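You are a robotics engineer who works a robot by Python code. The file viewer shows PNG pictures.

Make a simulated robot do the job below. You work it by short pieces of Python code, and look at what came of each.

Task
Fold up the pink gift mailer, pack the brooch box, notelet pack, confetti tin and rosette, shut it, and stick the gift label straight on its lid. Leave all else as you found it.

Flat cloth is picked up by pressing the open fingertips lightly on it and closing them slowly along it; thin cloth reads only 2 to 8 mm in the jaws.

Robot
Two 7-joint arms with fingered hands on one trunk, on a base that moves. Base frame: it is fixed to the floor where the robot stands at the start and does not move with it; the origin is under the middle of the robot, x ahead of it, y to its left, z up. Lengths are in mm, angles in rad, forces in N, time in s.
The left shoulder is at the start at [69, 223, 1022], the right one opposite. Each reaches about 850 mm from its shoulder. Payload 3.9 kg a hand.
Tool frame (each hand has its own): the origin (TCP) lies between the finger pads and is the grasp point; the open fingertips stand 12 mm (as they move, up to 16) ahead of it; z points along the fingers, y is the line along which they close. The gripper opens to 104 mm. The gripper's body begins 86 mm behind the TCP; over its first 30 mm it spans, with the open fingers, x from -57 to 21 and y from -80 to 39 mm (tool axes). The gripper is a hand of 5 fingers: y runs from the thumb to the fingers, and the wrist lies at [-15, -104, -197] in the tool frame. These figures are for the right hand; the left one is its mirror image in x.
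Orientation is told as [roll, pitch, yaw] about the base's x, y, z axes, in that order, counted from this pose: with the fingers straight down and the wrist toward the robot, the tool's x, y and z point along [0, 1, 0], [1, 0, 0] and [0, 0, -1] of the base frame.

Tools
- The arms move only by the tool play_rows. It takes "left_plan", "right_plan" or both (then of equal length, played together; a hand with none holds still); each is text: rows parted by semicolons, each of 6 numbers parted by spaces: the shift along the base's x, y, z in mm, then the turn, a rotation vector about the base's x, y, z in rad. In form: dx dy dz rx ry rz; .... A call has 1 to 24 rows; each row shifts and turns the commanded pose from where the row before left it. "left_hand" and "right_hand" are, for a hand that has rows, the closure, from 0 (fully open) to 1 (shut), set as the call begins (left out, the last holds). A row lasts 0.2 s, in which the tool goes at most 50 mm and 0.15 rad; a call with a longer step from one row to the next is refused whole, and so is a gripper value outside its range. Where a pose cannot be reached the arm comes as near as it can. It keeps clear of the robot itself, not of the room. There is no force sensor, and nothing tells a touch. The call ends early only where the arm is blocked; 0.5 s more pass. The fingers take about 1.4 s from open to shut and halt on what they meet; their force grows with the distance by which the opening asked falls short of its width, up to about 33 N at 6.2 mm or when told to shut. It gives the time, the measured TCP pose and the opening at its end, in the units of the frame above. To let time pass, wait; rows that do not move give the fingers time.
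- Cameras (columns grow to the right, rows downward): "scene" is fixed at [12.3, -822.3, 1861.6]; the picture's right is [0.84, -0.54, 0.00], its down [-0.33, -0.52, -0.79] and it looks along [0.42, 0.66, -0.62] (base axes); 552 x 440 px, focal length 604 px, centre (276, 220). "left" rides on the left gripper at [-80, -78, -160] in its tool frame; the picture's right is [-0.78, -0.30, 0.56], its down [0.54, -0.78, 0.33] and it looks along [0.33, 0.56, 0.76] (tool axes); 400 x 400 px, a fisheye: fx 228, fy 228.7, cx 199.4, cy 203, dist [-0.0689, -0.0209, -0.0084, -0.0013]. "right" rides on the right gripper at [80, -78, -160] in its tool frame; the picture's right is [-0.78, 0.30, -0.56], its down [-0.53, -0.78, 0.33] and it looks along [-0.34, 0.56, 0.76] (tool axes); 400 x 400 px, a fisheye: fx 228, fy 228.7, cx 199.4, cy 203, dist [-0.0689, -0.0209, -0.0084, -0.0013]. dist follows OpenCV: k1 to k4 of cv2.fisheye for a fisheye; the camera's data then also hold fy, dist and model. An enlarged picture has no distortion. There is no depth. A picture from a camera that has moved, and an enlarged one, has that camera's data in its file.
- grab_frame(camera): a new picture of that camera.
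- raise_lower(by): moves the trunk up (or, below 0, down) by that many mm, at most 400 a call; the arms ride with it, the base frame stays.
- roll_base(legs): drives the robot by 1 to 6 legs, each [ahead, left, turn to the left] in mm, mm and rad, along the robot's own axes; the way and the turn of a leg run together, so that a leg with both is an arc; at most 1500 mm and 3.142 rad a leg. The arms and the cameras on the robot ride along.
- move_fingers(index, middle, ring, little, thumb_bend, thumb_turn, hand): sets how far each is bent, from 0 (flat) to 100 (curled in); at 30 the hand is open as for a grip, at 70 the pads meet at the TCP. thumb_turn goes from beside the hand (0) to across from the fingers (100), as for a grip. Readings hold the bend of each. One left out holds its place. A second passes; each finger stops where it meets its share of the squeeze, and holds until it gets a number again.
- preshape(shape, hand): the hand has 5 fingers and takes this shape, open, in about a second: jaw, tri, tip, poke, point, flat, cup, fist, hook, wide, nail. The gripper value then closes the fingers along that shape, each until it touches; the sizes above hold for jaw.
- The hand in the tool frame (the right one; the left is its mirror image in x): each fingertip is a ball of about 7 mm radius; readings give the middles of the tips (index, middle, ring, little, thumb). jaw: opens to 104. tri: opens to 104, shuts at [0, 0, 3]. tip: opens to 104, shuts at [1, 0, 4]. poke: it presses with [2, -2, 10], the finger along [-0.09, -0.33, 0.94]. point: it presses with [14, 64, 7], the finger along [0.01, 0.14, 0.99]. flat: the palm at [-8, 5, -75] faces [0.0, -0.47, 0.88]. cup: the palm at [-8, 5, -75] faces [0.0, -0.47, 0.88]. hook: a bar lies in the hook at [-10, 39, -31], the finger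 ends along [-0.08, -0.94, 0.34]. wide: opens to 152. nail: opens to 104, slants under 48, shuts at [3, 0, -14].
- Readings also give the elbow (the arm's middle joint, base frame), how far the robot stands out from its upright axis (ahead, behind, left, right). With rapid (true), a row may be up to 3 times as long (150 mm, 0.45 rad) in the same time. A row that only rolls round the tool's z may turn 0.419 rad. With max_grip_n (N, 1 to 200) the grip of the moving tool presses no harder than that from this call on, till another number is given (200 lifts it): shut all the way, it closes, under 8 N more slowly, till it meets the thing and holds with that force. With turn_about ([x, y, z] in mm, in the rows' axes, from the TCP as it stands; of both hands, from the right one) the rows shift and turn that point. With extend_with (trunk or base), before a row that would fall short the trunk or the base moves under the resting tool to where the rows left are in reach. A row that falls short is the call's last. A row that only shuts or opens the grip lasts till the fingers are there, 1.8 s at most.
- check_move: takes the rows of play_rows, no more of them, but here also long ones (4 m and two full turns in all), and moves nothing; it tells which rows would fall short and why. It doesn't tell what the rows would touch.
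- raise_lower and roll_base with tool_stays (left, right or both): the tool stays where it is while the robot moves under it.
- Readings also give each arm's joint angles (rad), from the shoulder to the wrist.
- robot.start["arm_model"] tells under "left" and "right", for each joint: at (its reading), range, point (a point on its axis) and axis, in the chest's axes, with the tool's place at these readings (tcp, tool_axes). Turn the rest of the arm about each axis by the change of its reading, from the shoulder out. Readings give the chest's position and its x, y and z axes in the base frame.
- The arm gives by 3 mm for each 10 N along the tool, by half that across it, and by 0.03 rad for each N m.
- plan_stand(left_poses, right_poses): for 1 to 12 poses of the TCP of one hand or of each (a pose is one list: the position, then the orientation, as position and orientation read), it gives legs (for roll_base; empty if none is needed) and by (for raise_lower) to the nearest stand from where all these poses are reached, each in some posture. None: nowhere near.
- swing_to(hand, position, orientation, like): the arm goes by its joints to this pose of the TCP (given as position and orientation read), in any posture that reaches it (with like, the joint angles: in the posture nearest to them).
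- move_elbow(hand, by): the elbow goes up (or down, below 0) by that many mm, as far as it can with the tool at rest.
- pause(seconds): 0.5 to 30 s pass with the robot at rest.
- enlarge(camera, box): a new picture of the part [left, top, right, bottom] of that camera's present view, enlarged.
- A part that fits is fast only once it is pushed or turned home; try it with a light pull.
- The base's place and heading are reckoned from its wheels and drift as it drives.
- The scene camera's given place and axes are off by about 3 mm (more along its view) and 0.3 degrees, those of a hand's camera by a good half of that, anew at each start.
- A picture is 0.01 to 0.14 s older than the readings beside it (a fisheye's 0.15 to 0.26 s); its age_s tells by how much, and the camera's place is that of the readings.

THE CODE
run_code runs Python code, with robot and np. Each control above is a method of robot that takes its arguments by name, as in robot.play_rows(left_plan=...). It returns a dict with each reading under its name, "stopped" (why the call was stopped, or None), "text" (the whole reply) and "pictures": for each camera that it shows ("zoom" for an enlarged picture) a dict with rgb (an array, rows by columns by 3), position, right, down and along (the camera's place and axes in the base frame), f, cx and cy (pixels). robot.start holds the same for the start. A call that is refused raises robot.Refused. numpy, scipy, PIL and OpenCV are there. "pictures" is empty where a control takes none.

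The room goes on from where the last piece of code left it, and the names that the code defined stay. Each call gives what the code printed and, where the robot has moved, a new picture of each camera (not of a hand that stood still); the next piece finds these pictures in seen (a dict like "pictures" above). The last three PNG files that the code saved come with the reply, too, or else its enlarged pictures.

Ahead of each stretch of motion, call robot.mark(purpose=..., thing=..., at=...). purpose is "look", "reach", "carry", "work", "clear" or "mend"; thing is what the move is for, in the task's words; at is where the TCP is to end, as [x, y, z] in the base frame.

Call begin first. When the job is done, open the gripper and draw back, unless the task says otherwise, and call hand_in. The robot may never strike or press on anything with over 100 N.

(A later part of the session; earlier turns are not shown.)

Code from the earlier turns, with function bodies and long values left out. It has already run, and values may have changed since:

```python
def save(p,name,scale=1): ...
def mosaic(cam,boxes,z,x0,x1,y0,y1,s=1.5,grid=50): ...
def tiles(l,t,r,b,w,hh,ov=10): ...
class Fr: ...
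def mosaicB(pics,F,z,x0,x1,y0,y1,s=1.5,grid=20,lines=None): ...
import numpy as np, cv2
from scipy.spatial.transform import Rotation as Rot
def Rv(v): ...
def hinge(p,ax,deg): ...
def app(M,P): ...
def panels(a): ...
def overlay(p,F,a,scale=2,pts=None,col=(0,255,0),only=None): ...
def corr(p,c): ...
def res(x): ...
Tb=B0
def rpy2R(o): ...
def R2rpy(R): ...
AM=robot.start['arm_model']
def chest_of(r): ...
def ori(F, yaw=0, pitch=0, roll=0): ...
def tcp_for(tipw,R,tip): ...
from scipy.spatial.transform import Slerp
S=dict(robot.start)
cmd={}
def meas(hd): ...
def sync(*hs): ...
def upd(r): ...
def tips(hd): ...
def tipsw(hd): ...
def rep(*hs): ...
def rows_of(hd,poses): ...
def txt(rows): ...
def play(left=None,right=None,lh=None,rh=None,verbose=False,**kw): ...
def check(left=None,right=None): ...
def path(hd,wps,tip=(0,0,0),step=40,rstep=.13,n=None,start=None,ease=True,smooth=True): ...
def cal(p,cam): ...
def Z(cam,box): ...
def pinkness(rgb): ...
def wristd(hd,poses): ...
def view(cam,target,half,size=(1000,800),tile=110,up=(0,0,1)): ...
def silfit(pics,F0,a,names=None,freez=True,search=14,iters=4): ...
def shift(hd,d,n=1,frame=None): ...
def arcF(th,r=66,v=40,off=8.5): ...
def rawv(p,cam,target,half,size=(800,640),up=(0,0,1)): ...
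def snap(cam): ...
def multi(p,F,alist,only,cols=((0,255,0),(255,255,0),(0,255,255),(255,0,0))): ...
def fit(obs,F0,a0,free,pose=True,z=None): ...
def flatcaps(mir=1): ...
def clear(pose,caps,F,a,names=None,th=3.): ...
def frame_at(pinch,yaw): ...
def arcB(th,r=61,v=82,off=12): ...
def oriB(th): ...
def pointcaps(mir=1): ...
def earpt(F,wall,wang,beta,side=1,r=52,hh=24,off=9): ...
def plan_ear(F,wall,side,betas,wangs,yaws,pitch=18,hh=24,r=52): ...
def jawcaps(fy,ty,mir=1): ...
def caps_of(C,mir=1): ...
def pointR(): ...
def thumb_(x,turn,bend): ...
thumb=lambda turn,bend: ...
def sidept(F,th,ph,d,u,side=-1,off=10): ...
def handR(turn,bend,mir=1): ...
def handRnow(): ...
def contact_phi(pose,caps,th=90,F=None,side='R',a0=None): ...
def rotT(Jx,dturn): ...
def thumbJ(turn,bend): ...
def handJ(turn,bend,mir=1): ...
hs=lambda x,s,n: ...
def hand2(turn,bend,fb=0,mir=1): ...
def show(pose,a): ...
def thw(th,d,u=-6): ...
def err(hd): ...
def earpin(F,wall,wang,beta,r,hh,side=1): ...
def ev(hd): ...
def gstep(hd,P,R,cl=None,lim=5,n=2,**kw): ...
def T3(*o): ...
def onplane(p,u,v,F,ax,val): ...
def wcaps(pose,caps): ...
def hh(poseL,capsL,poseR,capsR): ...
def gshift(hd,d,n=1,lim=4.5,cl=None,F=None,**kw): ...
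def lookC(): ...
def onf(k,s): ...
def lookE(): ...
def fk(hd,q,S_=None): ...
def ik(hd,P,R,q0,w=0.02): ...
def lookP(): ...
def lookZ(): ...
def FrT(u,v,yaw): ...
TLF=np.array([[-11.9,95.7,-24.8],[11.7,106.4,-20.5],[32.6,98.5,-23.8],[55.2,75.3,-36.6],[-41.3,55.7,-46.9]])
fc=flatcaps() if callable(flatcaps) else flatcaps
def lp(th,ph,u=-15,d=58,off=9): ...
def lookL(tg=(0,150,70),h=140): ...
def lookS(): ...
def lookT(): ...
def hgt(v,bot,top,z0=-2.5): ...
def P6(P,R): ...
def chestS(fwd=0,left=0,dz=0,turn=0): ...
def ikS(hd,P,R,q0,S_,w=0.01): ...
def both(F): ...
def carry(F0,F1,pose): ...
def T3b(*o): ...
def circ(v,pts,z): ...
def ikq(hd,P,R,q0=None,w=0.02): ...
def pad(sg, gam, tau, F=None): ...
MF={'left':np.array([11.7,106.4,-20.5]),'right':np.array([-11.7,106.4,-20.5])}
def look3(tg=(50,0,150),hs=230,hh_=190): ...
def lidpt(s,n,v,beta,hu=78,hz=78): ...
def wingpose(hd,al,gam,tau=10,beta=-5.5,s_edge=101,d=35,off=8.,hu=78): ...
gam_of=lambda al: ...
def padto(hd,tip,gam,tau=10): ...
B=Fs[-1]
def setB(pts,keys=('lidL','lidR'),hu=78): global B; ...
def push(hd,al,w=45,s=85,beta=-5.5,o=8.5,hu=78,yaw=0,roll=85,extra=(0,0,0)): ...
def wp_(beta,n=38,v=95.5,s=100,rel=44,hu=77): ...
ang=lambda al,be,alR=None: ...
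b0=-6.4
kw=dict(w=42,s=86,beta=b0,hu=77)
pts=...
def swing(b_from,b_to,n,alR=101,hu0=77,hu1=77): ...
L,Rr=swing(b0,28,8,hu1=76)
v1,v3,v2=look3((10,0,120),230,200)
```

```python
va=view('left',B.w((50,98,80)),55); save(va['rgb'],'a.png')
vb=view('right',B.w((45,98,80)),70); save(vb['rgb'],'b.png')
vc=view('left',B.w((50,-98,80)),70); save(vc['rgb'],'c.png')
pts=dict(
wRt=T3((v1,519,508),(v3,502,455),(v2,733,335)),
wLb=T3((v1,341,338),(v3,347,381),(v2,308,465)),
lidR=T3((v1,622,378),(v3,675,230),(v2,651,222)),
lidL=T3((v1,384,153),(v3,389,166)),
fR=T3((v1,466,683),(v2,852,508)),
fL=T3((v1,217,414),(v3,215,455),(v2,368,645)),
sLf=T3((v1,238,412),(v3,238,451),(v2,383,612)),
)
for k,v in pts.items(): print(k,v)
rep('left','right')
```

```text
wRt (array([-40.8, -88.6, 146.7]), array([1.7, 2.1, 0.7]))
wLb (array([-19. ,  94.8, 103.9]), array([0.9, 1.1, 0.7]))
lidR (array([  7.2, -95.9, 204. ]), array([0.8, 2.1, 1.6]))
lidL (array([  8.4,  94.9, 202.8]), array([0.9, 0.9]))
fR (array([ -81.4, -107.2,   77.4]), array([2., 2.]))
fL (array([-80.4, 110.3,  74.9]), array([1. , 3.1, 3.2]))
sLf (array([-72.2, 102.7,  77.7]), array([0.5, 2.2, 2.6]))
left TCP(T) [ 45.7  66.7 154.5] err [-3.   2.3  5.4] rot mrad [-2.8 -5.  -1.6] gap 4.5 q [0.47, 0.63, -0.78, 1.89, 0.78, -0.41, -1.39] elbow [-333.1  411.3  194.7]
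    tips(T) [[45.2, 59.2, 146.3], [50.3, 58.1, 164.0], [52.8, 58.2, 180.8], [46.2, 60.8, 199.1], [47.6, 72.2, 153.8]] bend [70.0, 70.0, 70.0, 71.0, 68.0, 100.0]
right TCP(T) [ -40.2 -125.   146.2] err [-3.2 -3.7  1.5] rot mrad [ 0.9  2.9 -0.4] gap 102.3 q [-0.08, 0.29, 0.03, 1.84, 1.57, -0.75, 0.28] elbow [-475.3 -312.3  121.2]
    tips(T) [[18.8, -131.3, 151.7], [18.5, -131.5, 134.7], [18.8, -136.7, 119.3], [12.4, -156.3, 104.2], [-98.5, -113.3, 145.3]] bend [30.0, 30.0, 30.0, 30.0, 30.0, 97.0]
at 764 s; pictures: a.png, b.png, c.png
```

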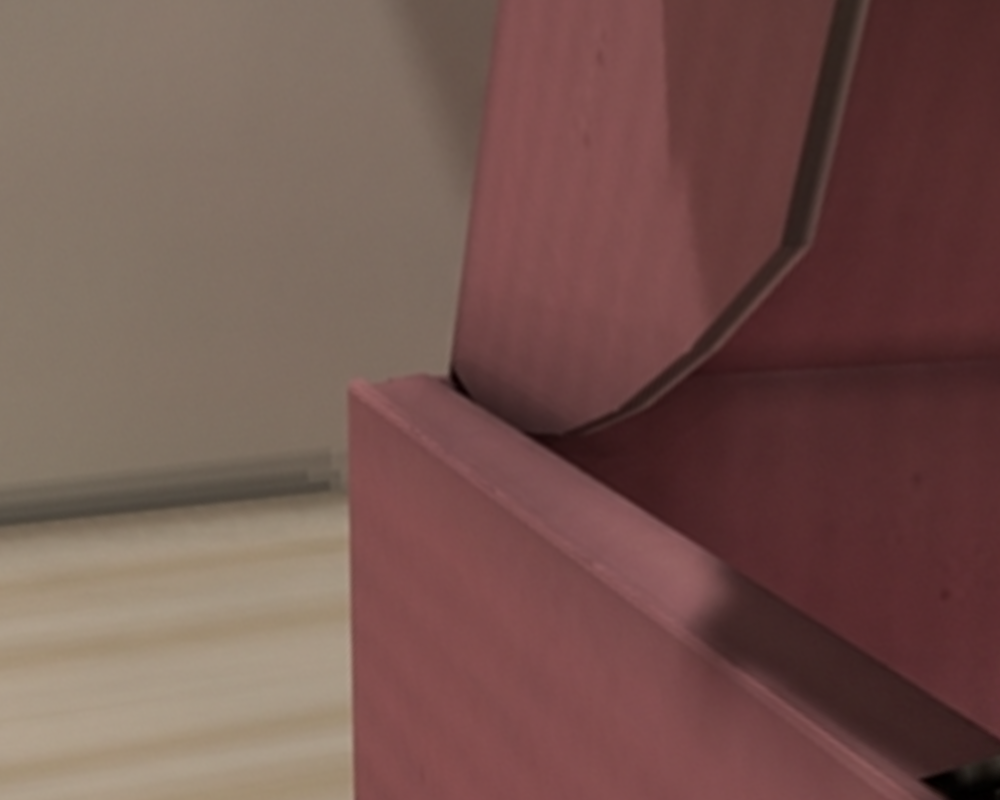

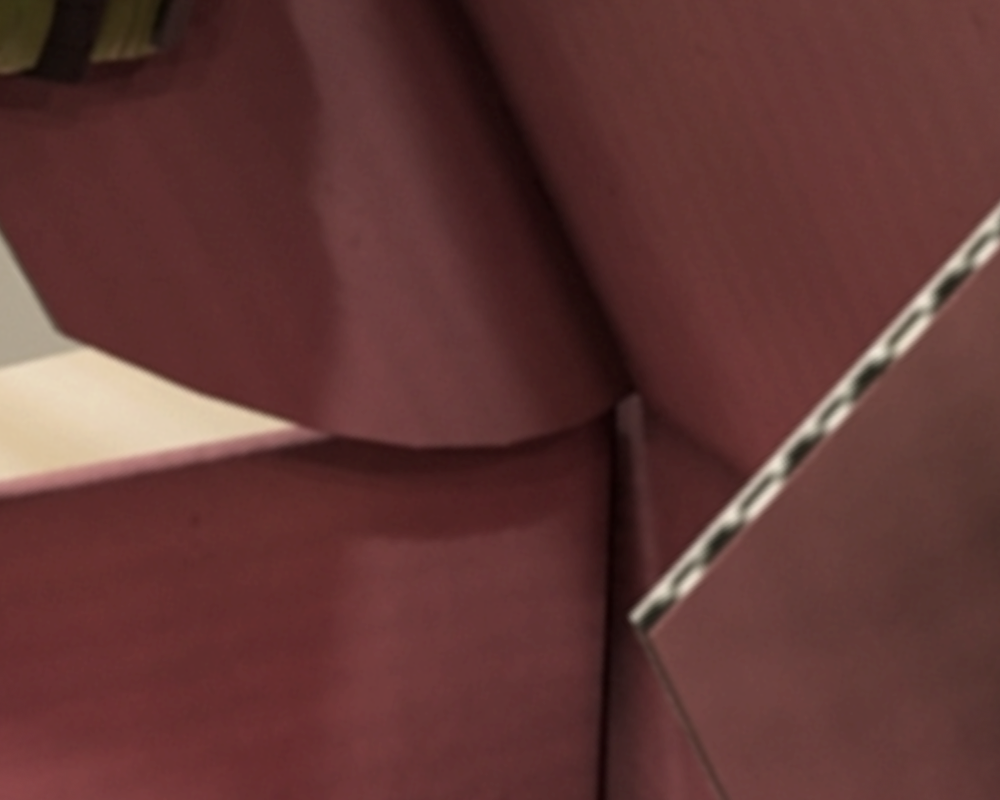

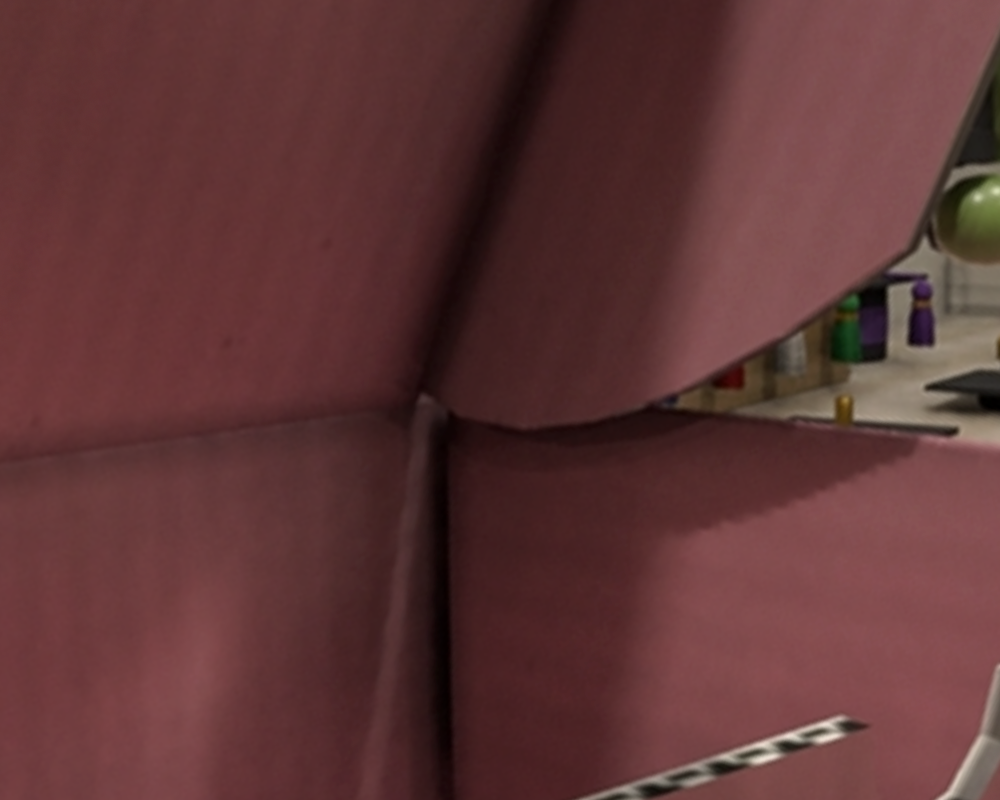

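```python
HU,HZ=69.,77.5
def abouth(pose,deg):
    h=B.w((HU,0,HZ)); Q=Rv(-np.radians(deg)*B.R[:,1]); return h+Q@(pose[0]-h),Q@pose[1]
Pm,Rm=meas('left'); Pc,Rc=cmd['left']
p0=(Pc+B.R@(B.R.T@(Pm-Pc)*[.8,0,.8]),Rc)
n=5; w=np.ones(n); w[0]=w[-1]=.5; s=np.cumsum(w)/w.sum()
L=[abouth(p0,20*t) for t in s]
Rr=[push('right',101,beta=26+19*t,w=42-3*t,s=86+5*t,hu=71-2*t) for t in s]
print(B.l(cmd['right'][0]),[B.l(p[0]).round(0) for p in Rr],[B.l(p[0]).round(0) for p in L])
a=dict(ang(92,45)); a['back']=90; a['lid']=45
print(clear(L[-1],jawcaps(7,-8),B,a)); print(clear(Rr[-1],jawcaps(59,-60,-1),B,a))
print(B.l(Rr[-1][0]+ (Rr[-1][1]@np.array([[6,59,3],[-11,59,4],[-28,60,0],[-43,57,-19],[0,-60,2]]).T).T).round(0))
check(left=L,right=Rr)
```

```text
[ -63.2 -101.4  143.7] [array([ -67., -101.,  145.]), array([ -72., -102.,  140.]), array([ -76., -102.,  134.]), array([ -81., -102.,  129.]), array([ -83., -102.,  125.])] [array([-14.,  96., 149.]), array([-20.,  96., 141.]), array([-25.,  96., 133.]), array([-29.,  95., 125.]), array([-31.,  95., 121.])]
{'base': (101, 3), 'front': (23, 3), 'back': (98, 2), 'lid': (15, 6), 'tuck': (17, 8), 'efL': (31, 1), 'ebL': (58, 2), 'wL': (-4, 0), 'sL': (28, 1), 'iL': (30, 2), 'efR': (156, 3), 'ebR': (175, 3), 'wR': (142, 3), 'sR': (157, 3), 'iR': (151, 3), 'table': 14}
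{'base': (77, 8), 'front': (50, 8), 'back': (88, 8), 'lid': (21, 2), 'tuck': (38, 2), 'efL': (201, 4), 'ebL': (206, 4), 'wL': (187, 2), 'sL': (201, 4), 'iL': (195, 4), 'efR': (10, 8), 'ebR': (31, 8), 'wR': (-7, 2), 'sR': (6, 8), 'iR': (10, 6), 'table': 80}
[[ -24.  -98.  131.]
 [ -24.  -99.  114.]
 [ -23. -104.   98.]
 [ -26. -125.   84.]
 [-143. -100.  125.]]
every row is in reach
left fingertips at the last pose, as now bent (base frame): [[465.0, 211.0, 897.0], [463.0, 209.0, 915.0], [460.0, 210.0, 931.0], [447.0, 209.0, 946.0], [460.0, 223.0, 903.0]]
right fingertips at the last pose, as now bent (base frame): [[490.0, 23.0, 915.0], [490.0, 22.0, 898.0], [491.0, 17.0, 882.0], [491.0, -4.0, 868.0], [372.0, 8.0, 909.0]]
at 764 s; pictures: scene
```

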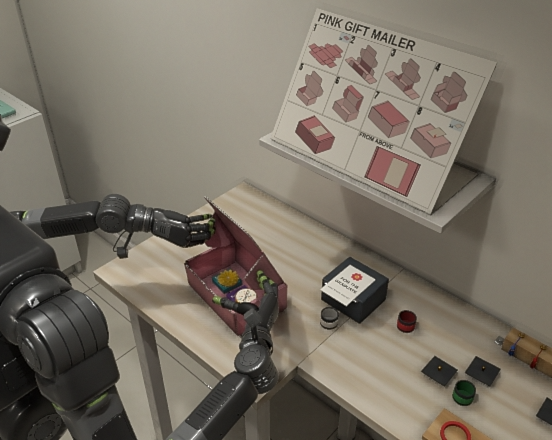

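```python
robot.mark(purpose='work',thing='lid of the pink gift mailer',at=L[-1][0].round().tolist())
r=play(left=L,right=Rr)
print('errL',ev('left').round(1),'errR',ev('right').round(1),'gap',S['left_finger_gap'],S['left_bend'])
v1,v3,v2=look3((-10,0,120),230,200)
```

```text
errL [-3.   2.2  4.1] errR [-2.8 -3.4  2. ] gap 3.7 [70.0, 70.0, 70.0, 71.0, 68.0, 100.0]
at 766 s; pictures: scene, right, left, a.png, b.png, c.png
```

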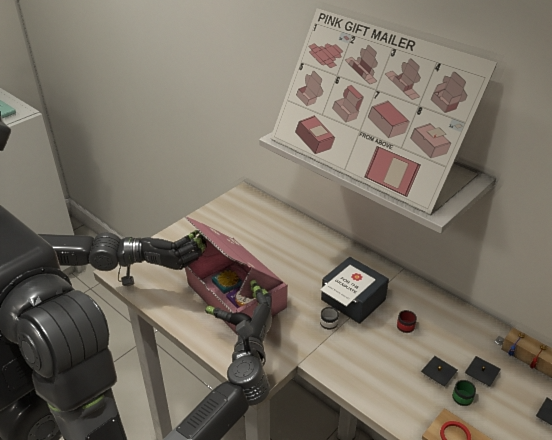

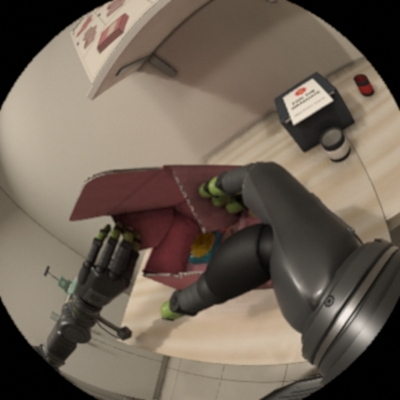

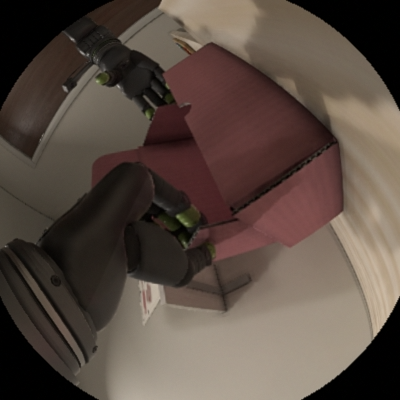

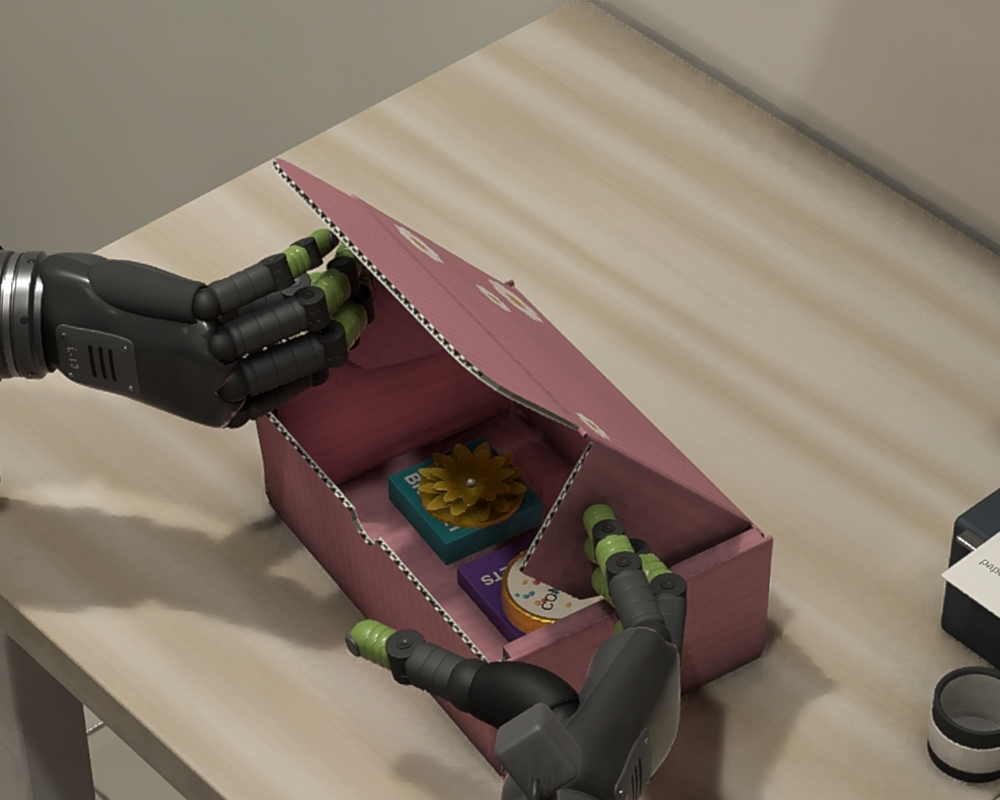

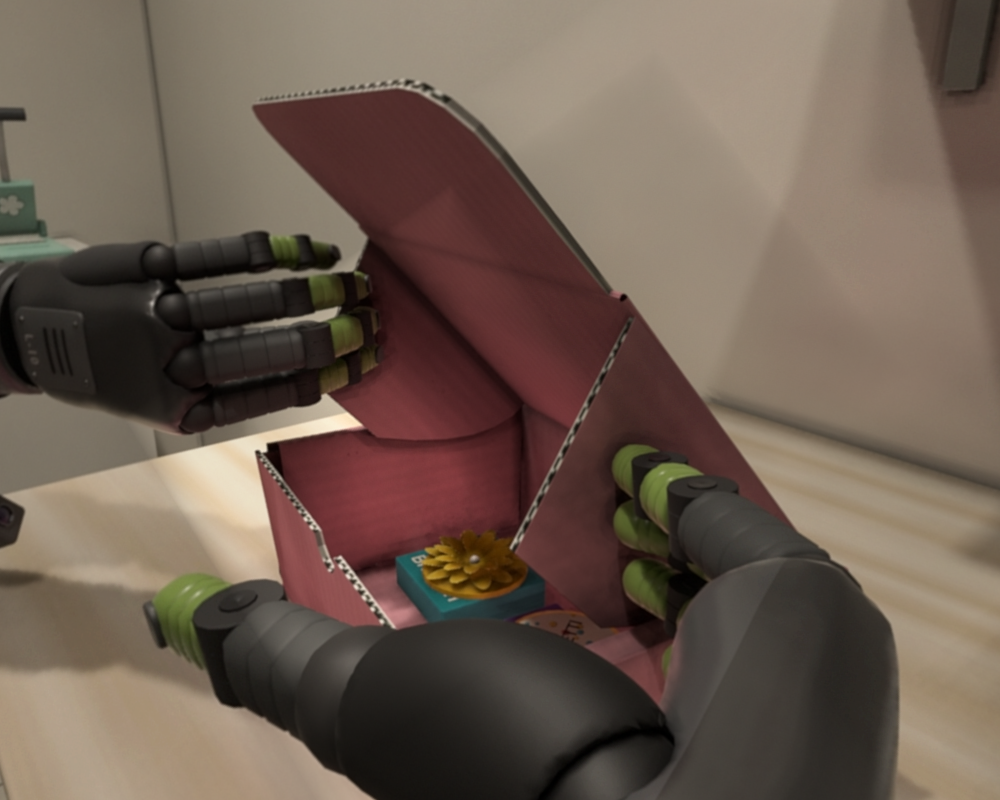

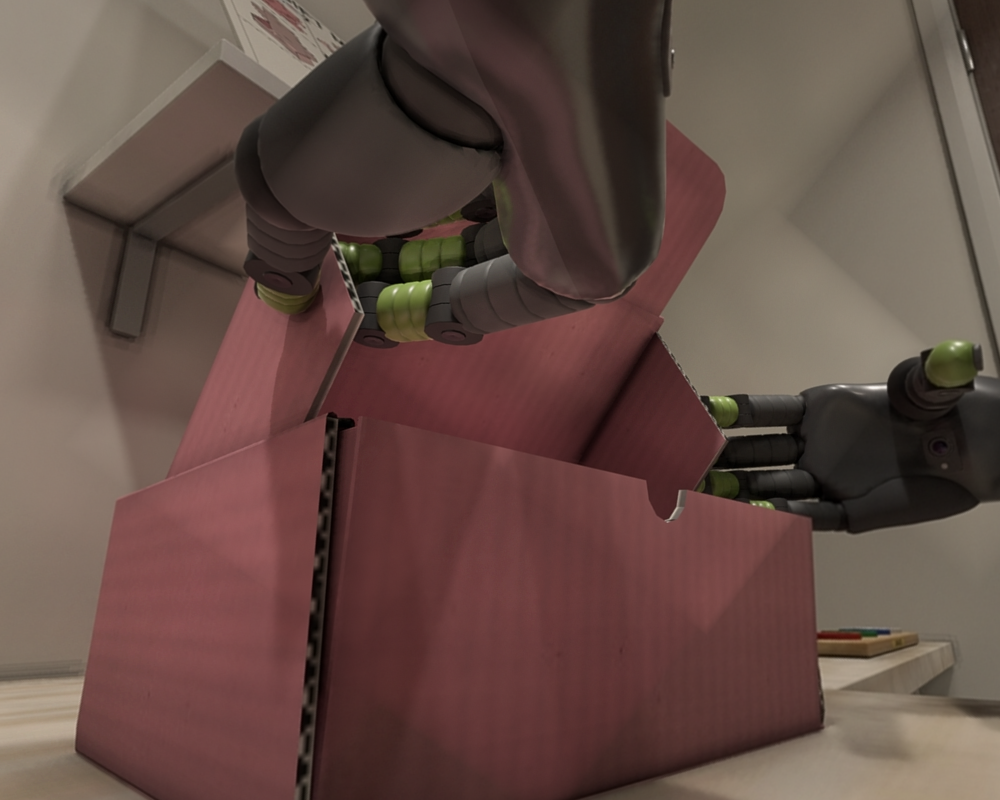

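```python
pts=dict(
wRt=T3((v1,523,568),(v3,512,548),(v2,727,440)),
lidR=T3((v1,586,433),(v3,623,295),(v2,660,321)),
lidL=T3((v1,354,196),(v3,361,226)),
fL=T3((v3,257,453),(v2,346,421)),
notchR=T3((v1,378,540),(v3,337,559),(v2,682,491)),
)
for k,v in pts.items(): print(k,v)
print('bR',onplane(v1,771,538,B,2,78),'bL',onplane(v1,512,281,B,2,78),onplane(v1,750,527,B,2,78))
rep('left','right')
print(MF,TLF)
print(AM['right']['range'],AM['left']['range'])
print(fc[0].round(0)[::7],fc[1][::7], fc[0].round(0)[6::7])
```

```text
wRt (array([-57.9, -90.1, 111.1]), array([1.7, 1. , 0.8]))
lidR (array([-27.4, -94.4, 180. ]), array([0.8, 0.3, 1. ]))
lidL (array([-26.3, 100.2, 179.8]), array([0.4, 0.4]))
fL (array([-83. , 110.5,  73.3]), array([0.4, 0.4]))
notchR (array([-83.1,  -8.4,  74.7]), array([1.1, 1.2, 0.2]))
bR [  68.  -107.6   78. ] bL [ 68.9 110.4  78. ] [ 64.2 -96.6  78. ]
left TCP(T) [ 22.5  70.3 125.8] err [-3.   2.2  4.1] rot mrad [-4.5 -2.6  2.4] gap 3.7 q [0.3, 0.64, -0.85, 1.78, 0.6, 0.11, -1.56] elbow [-373.2  411.9  173.5]
    tips(T) [[25.5, 63.4, 120.7], [23.7, 62.3, 136.8], [21.9, 63.1, 153.3], [8.1, 66.8, 168.2], [24.6, 75.8, 125.5]] bend [70.0, 70.0, 70.0, 71.0, 68.0, 100.0]
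right TCP(T) [ -59.1 -122.2  128.4] err [-2.8 -3.4  2. ] rot mrad [ 1.3  4.9 -0.4] gap 102.3 q [-0.15, 0.27, 0.04, 1.84, 1.61, -0.75, 0.2] elbow [-492.7 -306.7  117.6]
    tips(T) [[-1.4, -127.0, 134.0], [-0.4, -128.7, 116.8], [-0.2, -133.8, 101.4], [-6.6, -153.5, 86.3], [-117.5, -110.4, 127.6]] bend [30.0, 30.0, 30.0, 30.0, 30.0, 97.0]
{'left': array([ 11.7, 106.4, -20.5]), 'right': array([-11.7, 106.4, -20.5])} [[-11.9  95.7 -24.8]
 [ 11.7 106.4 -20.5]
 [ 32.6  98.5 -23.8]
 [ 55.2  75.3 -36.6]
 [-41.3  55.7 -46.9]]
[[-1.15192, 2.96706], [-0.40143, 2.56563], [-2.56563, 2.56563], [0.03491, 2.51327], [-2.86234, 2.86234], [-2.00713, 2.00713], [-3.00197, 3.00197]] [[-1.15192, 2.96706], [-0.40143, 2.56563], [-2.56563, 2.56563], [0.03491, 2.51327], [-2.86234, 2.86234], [-2.00713, 2.00713], [-3.00197, 3.00197]]
[[ -40.   56.  -47.]
 [ -31.   15.  -72.]
 [ -12.   96.  -24.]
 [  11.  105.  -19.]
 [  33.   98.  -24.]
 [  54.   71.  -31.]
 [  -5.   20.  -70.]
 [  38.   15.  -72.]
 [  15.  -60. -140.]
 [ -80.  -78. -160.]] [ 9. 12.  7.  7.  7.  7. 16. 15. 38. 24.] [[ -31.   15.  -72.]
 [ -22.  -15.  -90.]
 [  -8.   25.  -64.]
 [  10.   28.  -62.]
 [  28.   25.  -64.]
 [  44.   18.  -68.]
 [   0.  -45. -125.]
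 [  28.  -45. -125.]
 [  15. -104. -197.]
 [ -80.  -78. -161.]]
at 766 s; pictures: none, as the robot has not moved
```

```python
c0=Tb.l(B.w((-0.5,2,0))); B=FrT(c0[0],c0[1],-9.0)
fcR=(fc[0]*[-1,1,1],fc[1])
def Rflat(psi,chi=20,F=None):
    # flat right hand, fingers pitched up by psi, turned by chi in the palm's plane
    F=F or B; p=np.radians(psi)
    R=ori(F,0,-28-psi,0); up=F.R@np.array([-np.sin(p),0,np.cos(p)])
    return Rv(up*np.radians(chi))@R
def link(be,ph):
    b,g=np.radians(be),np.radians(be+ph)
    E=np.array([HU-139.5*np.sin(b),0,HZ+139.5*np.cos(b)]); return E,np.array([-np.sin(g),0,np.cos(g)]),np.array([np.cos(g),0,np.sin(g)])
def tuckpose(be,ph,psi,a=35,v=-8,r=8.5,lift=0,chi=20):
    E,t,n=link(be,ph); p=np.radians(psi); f=np.array([np.cos(p),0,np.sin(p)]); up=np.array([-np.sin(p),0,np.cos(p)])
    if be+ph-90<=psi: tip=E+72*t+1.0*n+a*f+(r+lift)*up
    else: tip=E+(72-a)*t+(r+1+lift)*n
    tip[1]=v; R=Rflat(psi,chi); return tcp_for(B.w(tip),R,MF['right']),R
def ang2(be,ph):
    a=dict(ang(90,be)); a['back']=90; a['lid']=be; a['tuck']=ph; return a
Q=panels(ang2(43,38)); print({k:Q[k].round(0).tolist() for k in ('lid','tuck')})
keys=[(43,0,20),(43,38,28),(45,60,30),(48,72,30),(51,85,28),(55,97,25),(60,103,20),(64,103,17),(69,100,14)]
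for k in keys:
    p=tuckpose(*k); E,t,n=link(*k[:2]); q=ikq('right',*p)
    print(k,'tip',B.l(p[0]+p[1]@MF['right']).round(0),'T',(E+72*t).round(0),wristd('right',[p]),clear(p,fcR,B,ang2(*k[:2]),names=('front','lid','tuck')),hh(meas('left'),jawcaps(7,-8),p,fcR),q)
```

```text
{'lid': [[72.0, -98.0, 78.0], [72.0, 98.0, 78.0], [-24.0, 98.0, 180.0], [-24.0, -98.0, 180.0]], 'tuck': [[-24.0, -93.0, 180.0], [-24.0, 93.0, 180.0], [-77.0, 93.0, 189.0], [-90.0, 87.0, 191.0], [-95.0, 74.0, 192.0], [-95.0, -74.0, 192.0], [-90.0, -87.0, 191.0], [-77.0, -93.0, 189.0]]}
(43, 0, 20) tip [-45.  -8. 253.] T [-75.   0. 232.] [316] {'front': (138, 6), 'lid': (61, 5), 'tuck': (-5, 5), 'table': 178} (54.8, 66, 0) (array([-0.4, -0.4, -0.3,  2.2, -0.1, -0.4, -0.5]), np.float64(0.000823518817710608), np.float64(0.0001000000000000445), np.float64(316.4983628531962))
(43, 38, 28) tip [-70.  -8. 216.] T [-97.   0. 191.] [360] {'front': (104, 7), 'lid': (48, 3), 'tuck': (-4, 5), 'table': 106} (26.6, 69, 0) (array([-0.5, -0.3, -0.3,  2.1,  0.4, -0.1, -0.9]), np.float64(0.0004874610417681917), np.float64(0.11689364414718867), np.float64(360.38978186162404))
(45, 60, 30) tip [-73.  -8. 183.] T [-99.   0. 158.] [393] {'front': (75, 5), 'lid': (38, 3), 'tuck': (-5, 5), 'table': 65} (26.8, 69, 0) (array([-0.4, -0.2, -0.3,  1.9,  0.5,  0.1, -1. ]), np.float64(0.0004309051757403545), np.float64(0.23024587539715055), np.float64(393.14972968689574))
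(48, 72, 30) tip [-71.  -8. 161.] T [-97.   0. 135.] [412] {'front': (54, 5), 'lid': (33, 3), 'tuck': (-6, 5), 'table': 42} (31.1, 50, 14) (array([-0.4, -0.1, -0.3,  1.8,  0.5,  0.2, -0.9]), np.float64(0.0004027372097761524), np.float64(0.2756205026094585), np.float64(412.8197414936697))
(51, 85, 28) tip [-72.  -8. 145.] T [-89.   0. 113.] [417] {'front': (42, 5), 'lid': (33, 3), 'tuck': (1, 3), 'table': 36} (31.9, 37, 14) (array([-0.4, -0.1, -0.3,  1.8,  0.5,  0.2, -0.9]), np.float64(0.00039855066016850597), np.float64(0.2687297423419177), np.float64(417.3426002611691))
(55, 97, 25) tip [-71.  -8. 129.] T [-79.   0.  94.] [418] {'front': (28, 5), 'lid': (33, 3), 'tuck': (2, 3), 'table': 33} (31.7, 23, 14) (array([-0.4, -0.2, -0.3,  1.8,  0.5,  0.1, -0.9]), np.float64(0.0004005242835674825), np.float64(0.24255387516908317), np.float64(418.9595295771691))
(60, 103, 20) tip [-72.  -8. 115.] T [-73.   0.  78.] [411] {'front': (16, 5), 'lid': (33, 4), 'tuck': (3, 3), 'table': 40} (33.0, 23, 14) (array([-0.5, -0.2, -0.3,  1.9,  0.5,  0. , -0.9]), np.float64(0.00041571377270697686), np.float64(0.1705152923339288), np.float64(411.0205069780441))
(64, 103, 17) tip [-74.  -8. 105.] T [-73.   0.  68.] [406] {'front': (9, 5), 'lid': (33, 4), 'tuck': (3, 3), 'table': 40} (35.9, 24, 14) (array([-0.5, -0.3, -0.2,  1.9,  0.5, -0. , -0.9]), np.float64(0.00042181240869640976), np.float64(0.13011112245625406), np.float64(406.7923224762818))
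(69, 100, 14) tip [-78.  -8.  93.] T [-75.   0.  57.] [403] {'front': (5, 3), 'lid': (33, 4), 'tuck': (3, 3), 'table': 39} (41.1, 25, 14) (array([-0.5, -0.3, -0.2,  1.9,  0.4, -0.1, -0.9]), np.float64(0.00042464952438672754), np.float64(0.09580832820509744), np.float64(403.87056690557625))
at 766 s; pictures: none, as the robot has not moved
```

```python
def tipof(p,hd='right',tip=None): return p[0]+p[1]@(MF[hd] if tip is None else tip)
def slerpR(Ra,Rb,t): return Slerp([0,1],Rot.from_matrix([Ra,Rb]))([t]).as_matrix()[0]
Ra=cmd['right'][1]; pA=tuckpose(43,0,20,r=10,lift=14); Rb=pA[1]
print(B.l(tipof(cmd['right'])),np.degrees(Rot.from_matrix(Rb@Ra.T).magnitude()))
wps=[(B.w((-5,-135,185)),slerpR(Ra,Rb,.35)),(B.w((-38,-95,262)),slerpR(Ra,Rb,.78)),(tipof(pA),Rb)]
PR=path('right',wps,tip=MF['right'],step=42,rstep=.14)
for p in PR:
    print(B.l(tipof(p)).round(0),wristd('right',[p]),clear(p,fcR,B,ang2(43,0),names=('front','lid','tuck','wR','sR')),hh(meas('left'),jawcaps(7,-8),p,fcR))
check(right=PR)
```

```text
[  24.3 -125.4  115.6] 95.62875563486571
[  21. -128.  124.] [405] {'front': (59, 5), 'lid': (21, 3), 'tuck': (44, 0), 'wR': (20, 3), 'sR': (28, 4), 'table': 78} (184.6, 35, 14)
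[  14. -133.  141.] [382] {'front': (66, 5), 'lid': (24, 2), 'tuck': (39, 2), 'wR': (24, 2), 'sR': (41, 5), 'table': 95} (184.2, 49, 14)
[   7. -135.  158.] [360] {'front': (75, 5), 'lid': (24, 2), 'tuck': (31, 2), 'wR': (24, 2), 'sR': (54, 5), 'table': 112} (182.1, 49, 14)
[  -0. -135.  174.] [340] {'front': (85, 5), 'lid': (24, 2), 'tuck': (28, 2), 'wR': (25, 2), 'sR': (69, 5), 'table': 129} (178.7, 63, 0)
[  -7. -135.  190.] [321] {'front': (96, 5), 'lid': (28, 2), 'tuck': (26, 0), 'wR': (31, 3), 'sR': (84, 5), 'table': 146} (174.1, 63, 0)
[ -14. -131.  208.] [303] {'front': (109, 5), 'lid': (34, 3), 'tuck': (23, 0), 'wR': (36, 3), 'sR': (100, 5), 'table': 166} (169.3, 63, 0)
[ -20. -125.  226.] [285] {'front': (123, 5), 'lid': (43, 3), 'tuck': (20, 2), 'wR': (48, 3), 'sR': (117, 5), 'table': 184} (163.9, 63, 0)
[ -26. -117.  243.] [271] {'front': (137, 5), 'lid': (55, 4), 'tuck': (19, 2), 'wR': (60, 4), 'sR': (133, 5), 'table': 196} (157.5, 63, 0)
[ -33. -106.  256.] [263] {'front': (148, 5), 'lid': (64, 4), 'tuck': (19, 2), 'wR': (69, 4), 'sR': (146, 5), 'table': 204} (148.8, 63, 0)
[-39. -93. 262.] [262] {'front': (153, 7), 'lid': (70, 4), 'tuck': (18, 2), 'wR': (75, 4), 'sR': (152, 5), 'table': 204} (136.1, 63, 0)
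[-44. -67. 265.] [271] {'front': (152, 7), 'lid': (68, 5), 'tuck': (13, 3), 'wR': (75, 5), 'sR': (152, 7), 'table': 201} (112.4, 64, 0)
[-48. -29. 267.] [290] {'front': (153, 7), 'lid': (73, 5), 'tuck': (9, 5), 'wR': (82, 5), 'sR': (155, 7), 'table': 196} (82.0, 66, 0)
[-50.  -8. 267.] [304] {'front': (154, 6), 'lid': (76, 5), 'tuck': (10, 5), 'wR': (91, 5), 'sR': (160, 7), 'table': 193} (68.0, 66, 0)
every row is in reach
right fingertips at the last pose, as now bent (base frame): [[434.0, 115.0, 998.0], [442.0, 101.0, 1000.0], [447.0, 86.0, 1005.0], [439.0, 66.0, 1018.0], [367.0, 66.0, 914.0]]
at 766 s; pictures: scene
```

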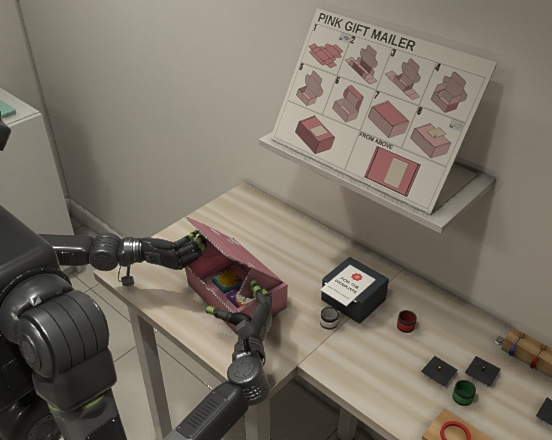

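```python
pA=tuckpose(43,0,24,r=10,lift=12); Rb=pA[1]
wps=[(B.w((-3,-135,185)),slerpR(Ra,Rb,.5)),(B.w((-36,-97,262)),slerpR(Ra,Rb,.93)),(tipof(pA),Rb)]
PR=path('right',wps,tip=MF['right'],step=42,rstep=.14)
print(len(PR),wristd('right',PR),min(min(v[0] for k,v in clear(p,fcR,B,ang2(43,0),names=('front','lid','tuck','wR','sR')).items() if k!='table') for p in PR),min(hh(meas('left'),jawcaps(7,-8),p,fcR)[0] for p in PR))
if 'every row' in check(right=PR)['text']:
    robot.mark(purpose='reach',thing='tuck flap of the pink gift mailer',at=PR[-1][0].round().tolist())
    upd(robot.preshape(shape='flat',hand='right'))
    print(B.l(tipsw('right')).round(0))
    r=play(right=PR)
    rep('left','right')
    v1,v3,v2=look3((-40,0,170),230,200)
```

```text
15 [409, 395, 380, 366, 353, 341, 329, 317, 305, 294, 287, 286, 289, 304, 316] 8 63.7
every row is in reach
right fingertips at the last pose, as now bent (base frame): [[436.0, 116.0, 996.0], [444.0, 101.0, 999.0], [448.0, 86.0, 1004.0], [439.0, 66.0, 1016.0], [375.0, 67.0, 907.0]]
[[  12. -128.  142.]
 [  19. -123.  118.]
 [  10. -130.   98.]
 [ -14. -141.   78.]
 [ -33. -145.  179.]]
left TCP(T) [ 23.1  70.1 124.6] err [-2.4  2.   2.9] rot mrad [ 0.9 -0.4  3.4] gap 4.5 q [0.3, 0.63, -0.86, 1.77, 0.6, 0.11, -1.56] elbow [-374.1  410.1  173.3]
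    tips(T) [[24.9, 61.8, 122.1], [25.6, 61.7, 136.3], [23.2, 62.7, 153.0], [8.7, 66.4, 167.0], [24.9, 75.2, 125.0]] bend [70.0, 69.0, 68.0, 71.0, 68.0, 100.0]
right TCP(T) [-61.6 -41.5 172. ] err [-0.1 -2.5 -0.2] rot mrad [ 2.  -3.4  0.6] gap 0.2 q [0.52, 0.59, -1.35, 2.23, 2.28, 1.31, -1.88] elbow [-322.3 -385.3  186.7]
    tips(T) [[-24.1, -11.0, 259.8], [-11.5, -31.1, 267.2], [-15.9, -53.6, 266.0], [-34.4, -80.8, 257.5], [-70.1, 8.5, 239.1]] bend [0.0, 0.0, 0.0, 2.0, 32.0, 0.0]
at 772 s; pictures: scene, right, a.png, b.png, c.png
```

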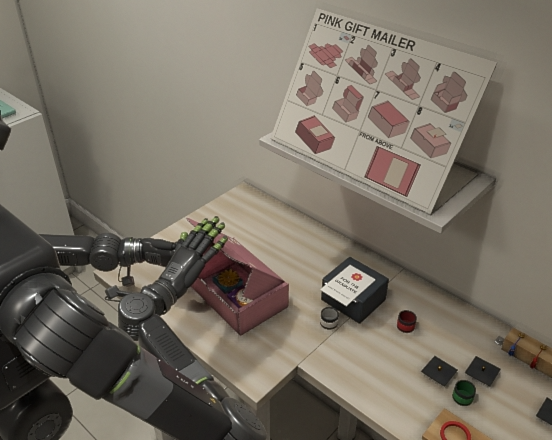

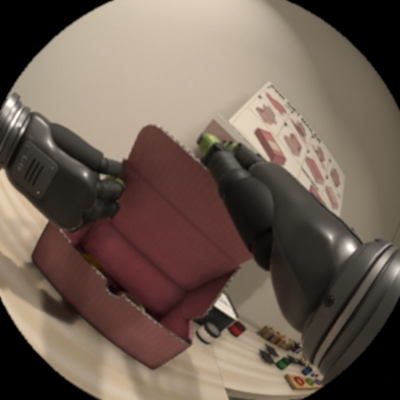

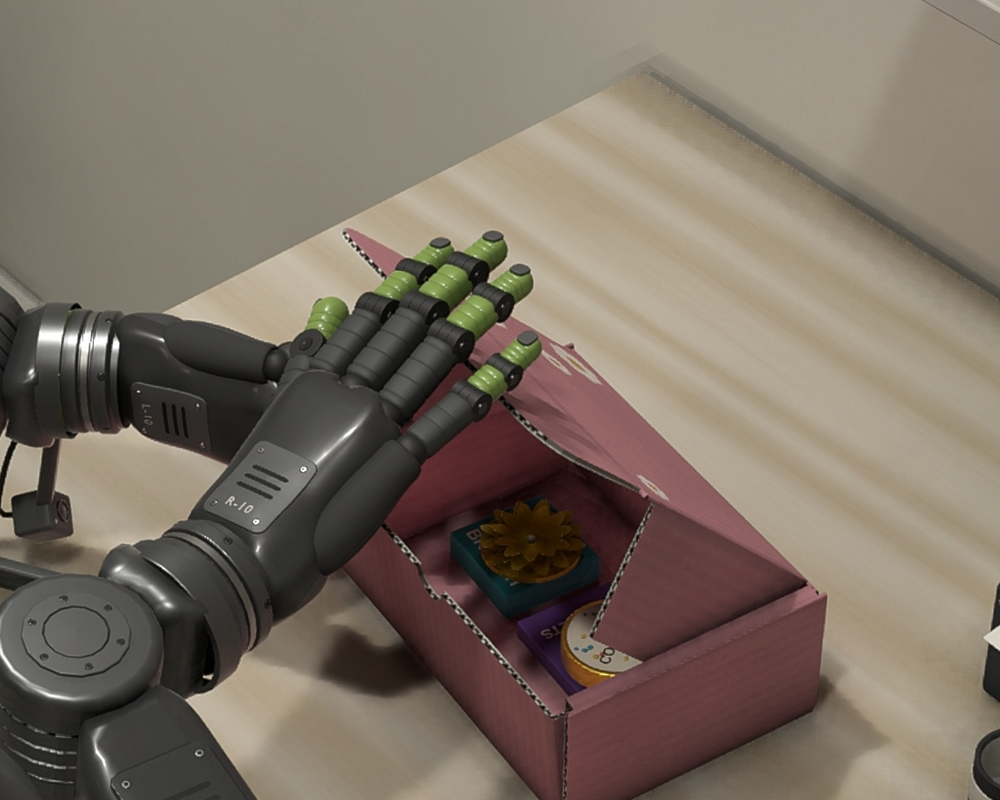

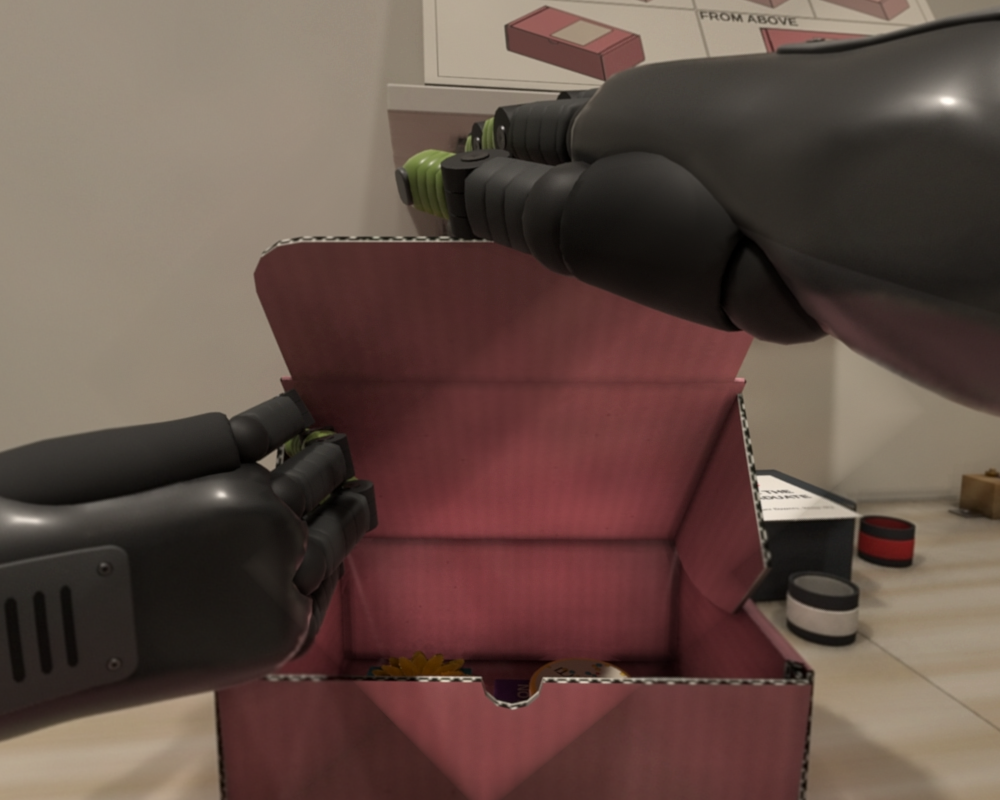

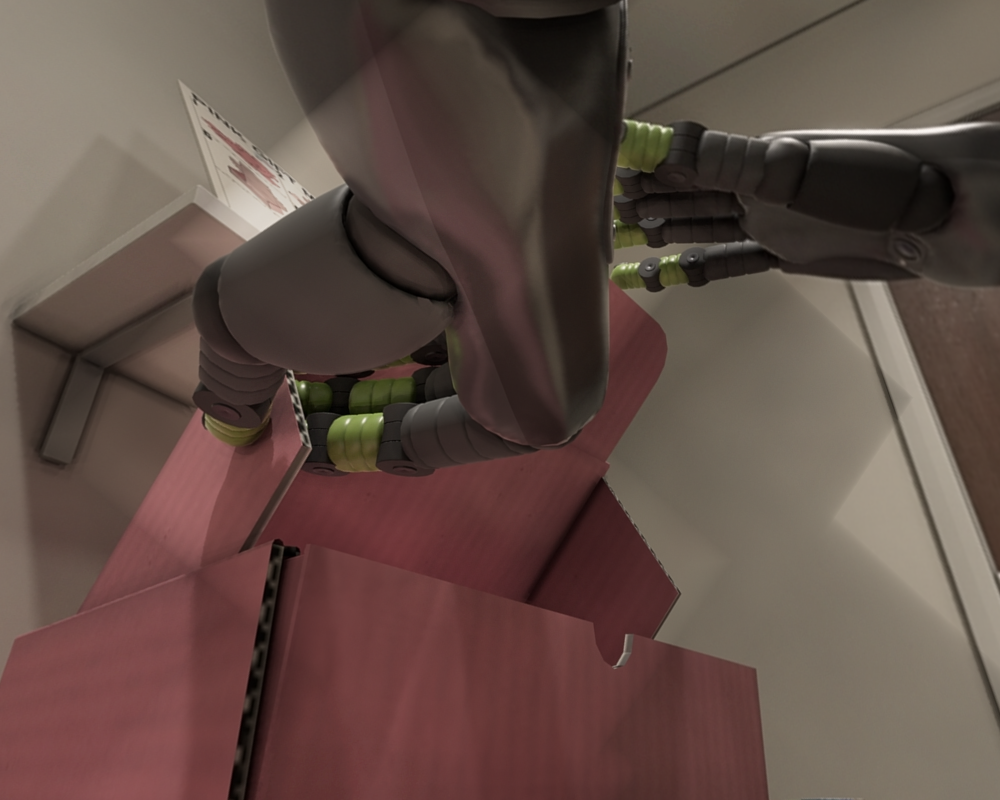

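```python
pts=dict(
wRt=T3((v1,592,637),(v3,770,563),(v2,681,594)),
lidR=T3((v1,645,493),(v3,746,380),(v2,608,466)),
fR=T3((v1,561,713),(v3,812,681),(v2,756,668)),
notchR=T3((v1,441,594),(v3,540,680),(v2,631,634)),
tuckL=T3((v1,346,229),(v3,285,239)),
)
for k,v in pts.items(): print(k,v)
print('bR',onplane(v1,826,594,B,2,78),'bL',onplane(v1,571,343,B,2,78),'lidL',onplane(v3,281,379,B,2,180))
```

```text
wRt (array([ -55.5, -103.2,  110.1]), array([1.8, 1.3, 0.5]))
lidR (array([ -26.6, -100. ,  179.4]), array([3.4, 3.2, 0.1]))
fR (array([ -78.4, -110.5,   77.7]), array([4.1, 2.7, 2. ]))
notchR (array([-81.5, -14.1,  76.9]), array([0.9, 1.2, 0.3]))
tuckL (array([-74.3,  74.6, 230.8]), array([3.4, 3.4]))
bR [  73.3 -109.2   78. ] bL [ 70.5 109.4  78. ] lidL [-59.2  80.7 180. ]
at 772 s; pictures: none, as the robot has not moved
```

```python
TP=[tuckpose(43,ph,24+4*ph/38,r=10) for ph in (0,8,18,28,35,38)]
print([hh(meas('left'),jawcaps(7,-8),p,fcR) for p in TP],clear(meas('left'),jawcaps(7,-8),B,ang2(43,40),names=('tuck',)))
robot.mark(purpose='work',thing='tuck flap of the pink gift mailer',at=TP[-1][0].round().tolist())
r=play(right=TP)
rep('left','right')
v1,v3,v2=look3((-40,0,150),230,200)
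```

```text
[(54.7, 66, 0), (48.9, 67, 0), (41.2, 68, 0), (33.6, 69, 0), (29.1, 69, 0), (27.5, 69, 0)] {'tuck': (9, 8), 'table': 17}
left TCP(T) [ 23.5  69.8 122.5] err [-2.   1.7  0.8] rot mrad [0.3 1.7 3.4] gap 3.7 q [0.31, 0.63, -0.86, 1.76, 0.6, 0.12, -1.56] elbow [-370.7  409.4  174.4]
    tips(T) [[26.9, 62.3, 116.9], [26.1, 61.4, 134.2], [23.7, 62.4, 150.9], [9.3, 66.1, 165.0], [24.9, 74.3, 120.7]] bend [70.0, 69.0, 68.0, 71.0, 68.0, 100.0]
right TCP(T) [-74.4 -38.7 120.6] err [-0.5 -1.6  1.7] rot mrad [  3.3 -12.6  -4.8] gap 0.2 q [0.43, 0.57, -1.42, 2.07, 2.02, 1.27, -1.71] elbow [-346.8 -376.1  172.5]
    tips(T) [[-44.3, -7.7, 213.0], [-31.8, -27.6, 219.3], [-36.2, -50.1, 218.0], [-55.2, -77.0, 211.5], [-87.8, 12.1, 186.4]] bend [0.0, 0.0, 0.0, 0.0, 32.0, 0.0]
at 773 s; pictures: scene, right, a.png, b.png, c.png
```

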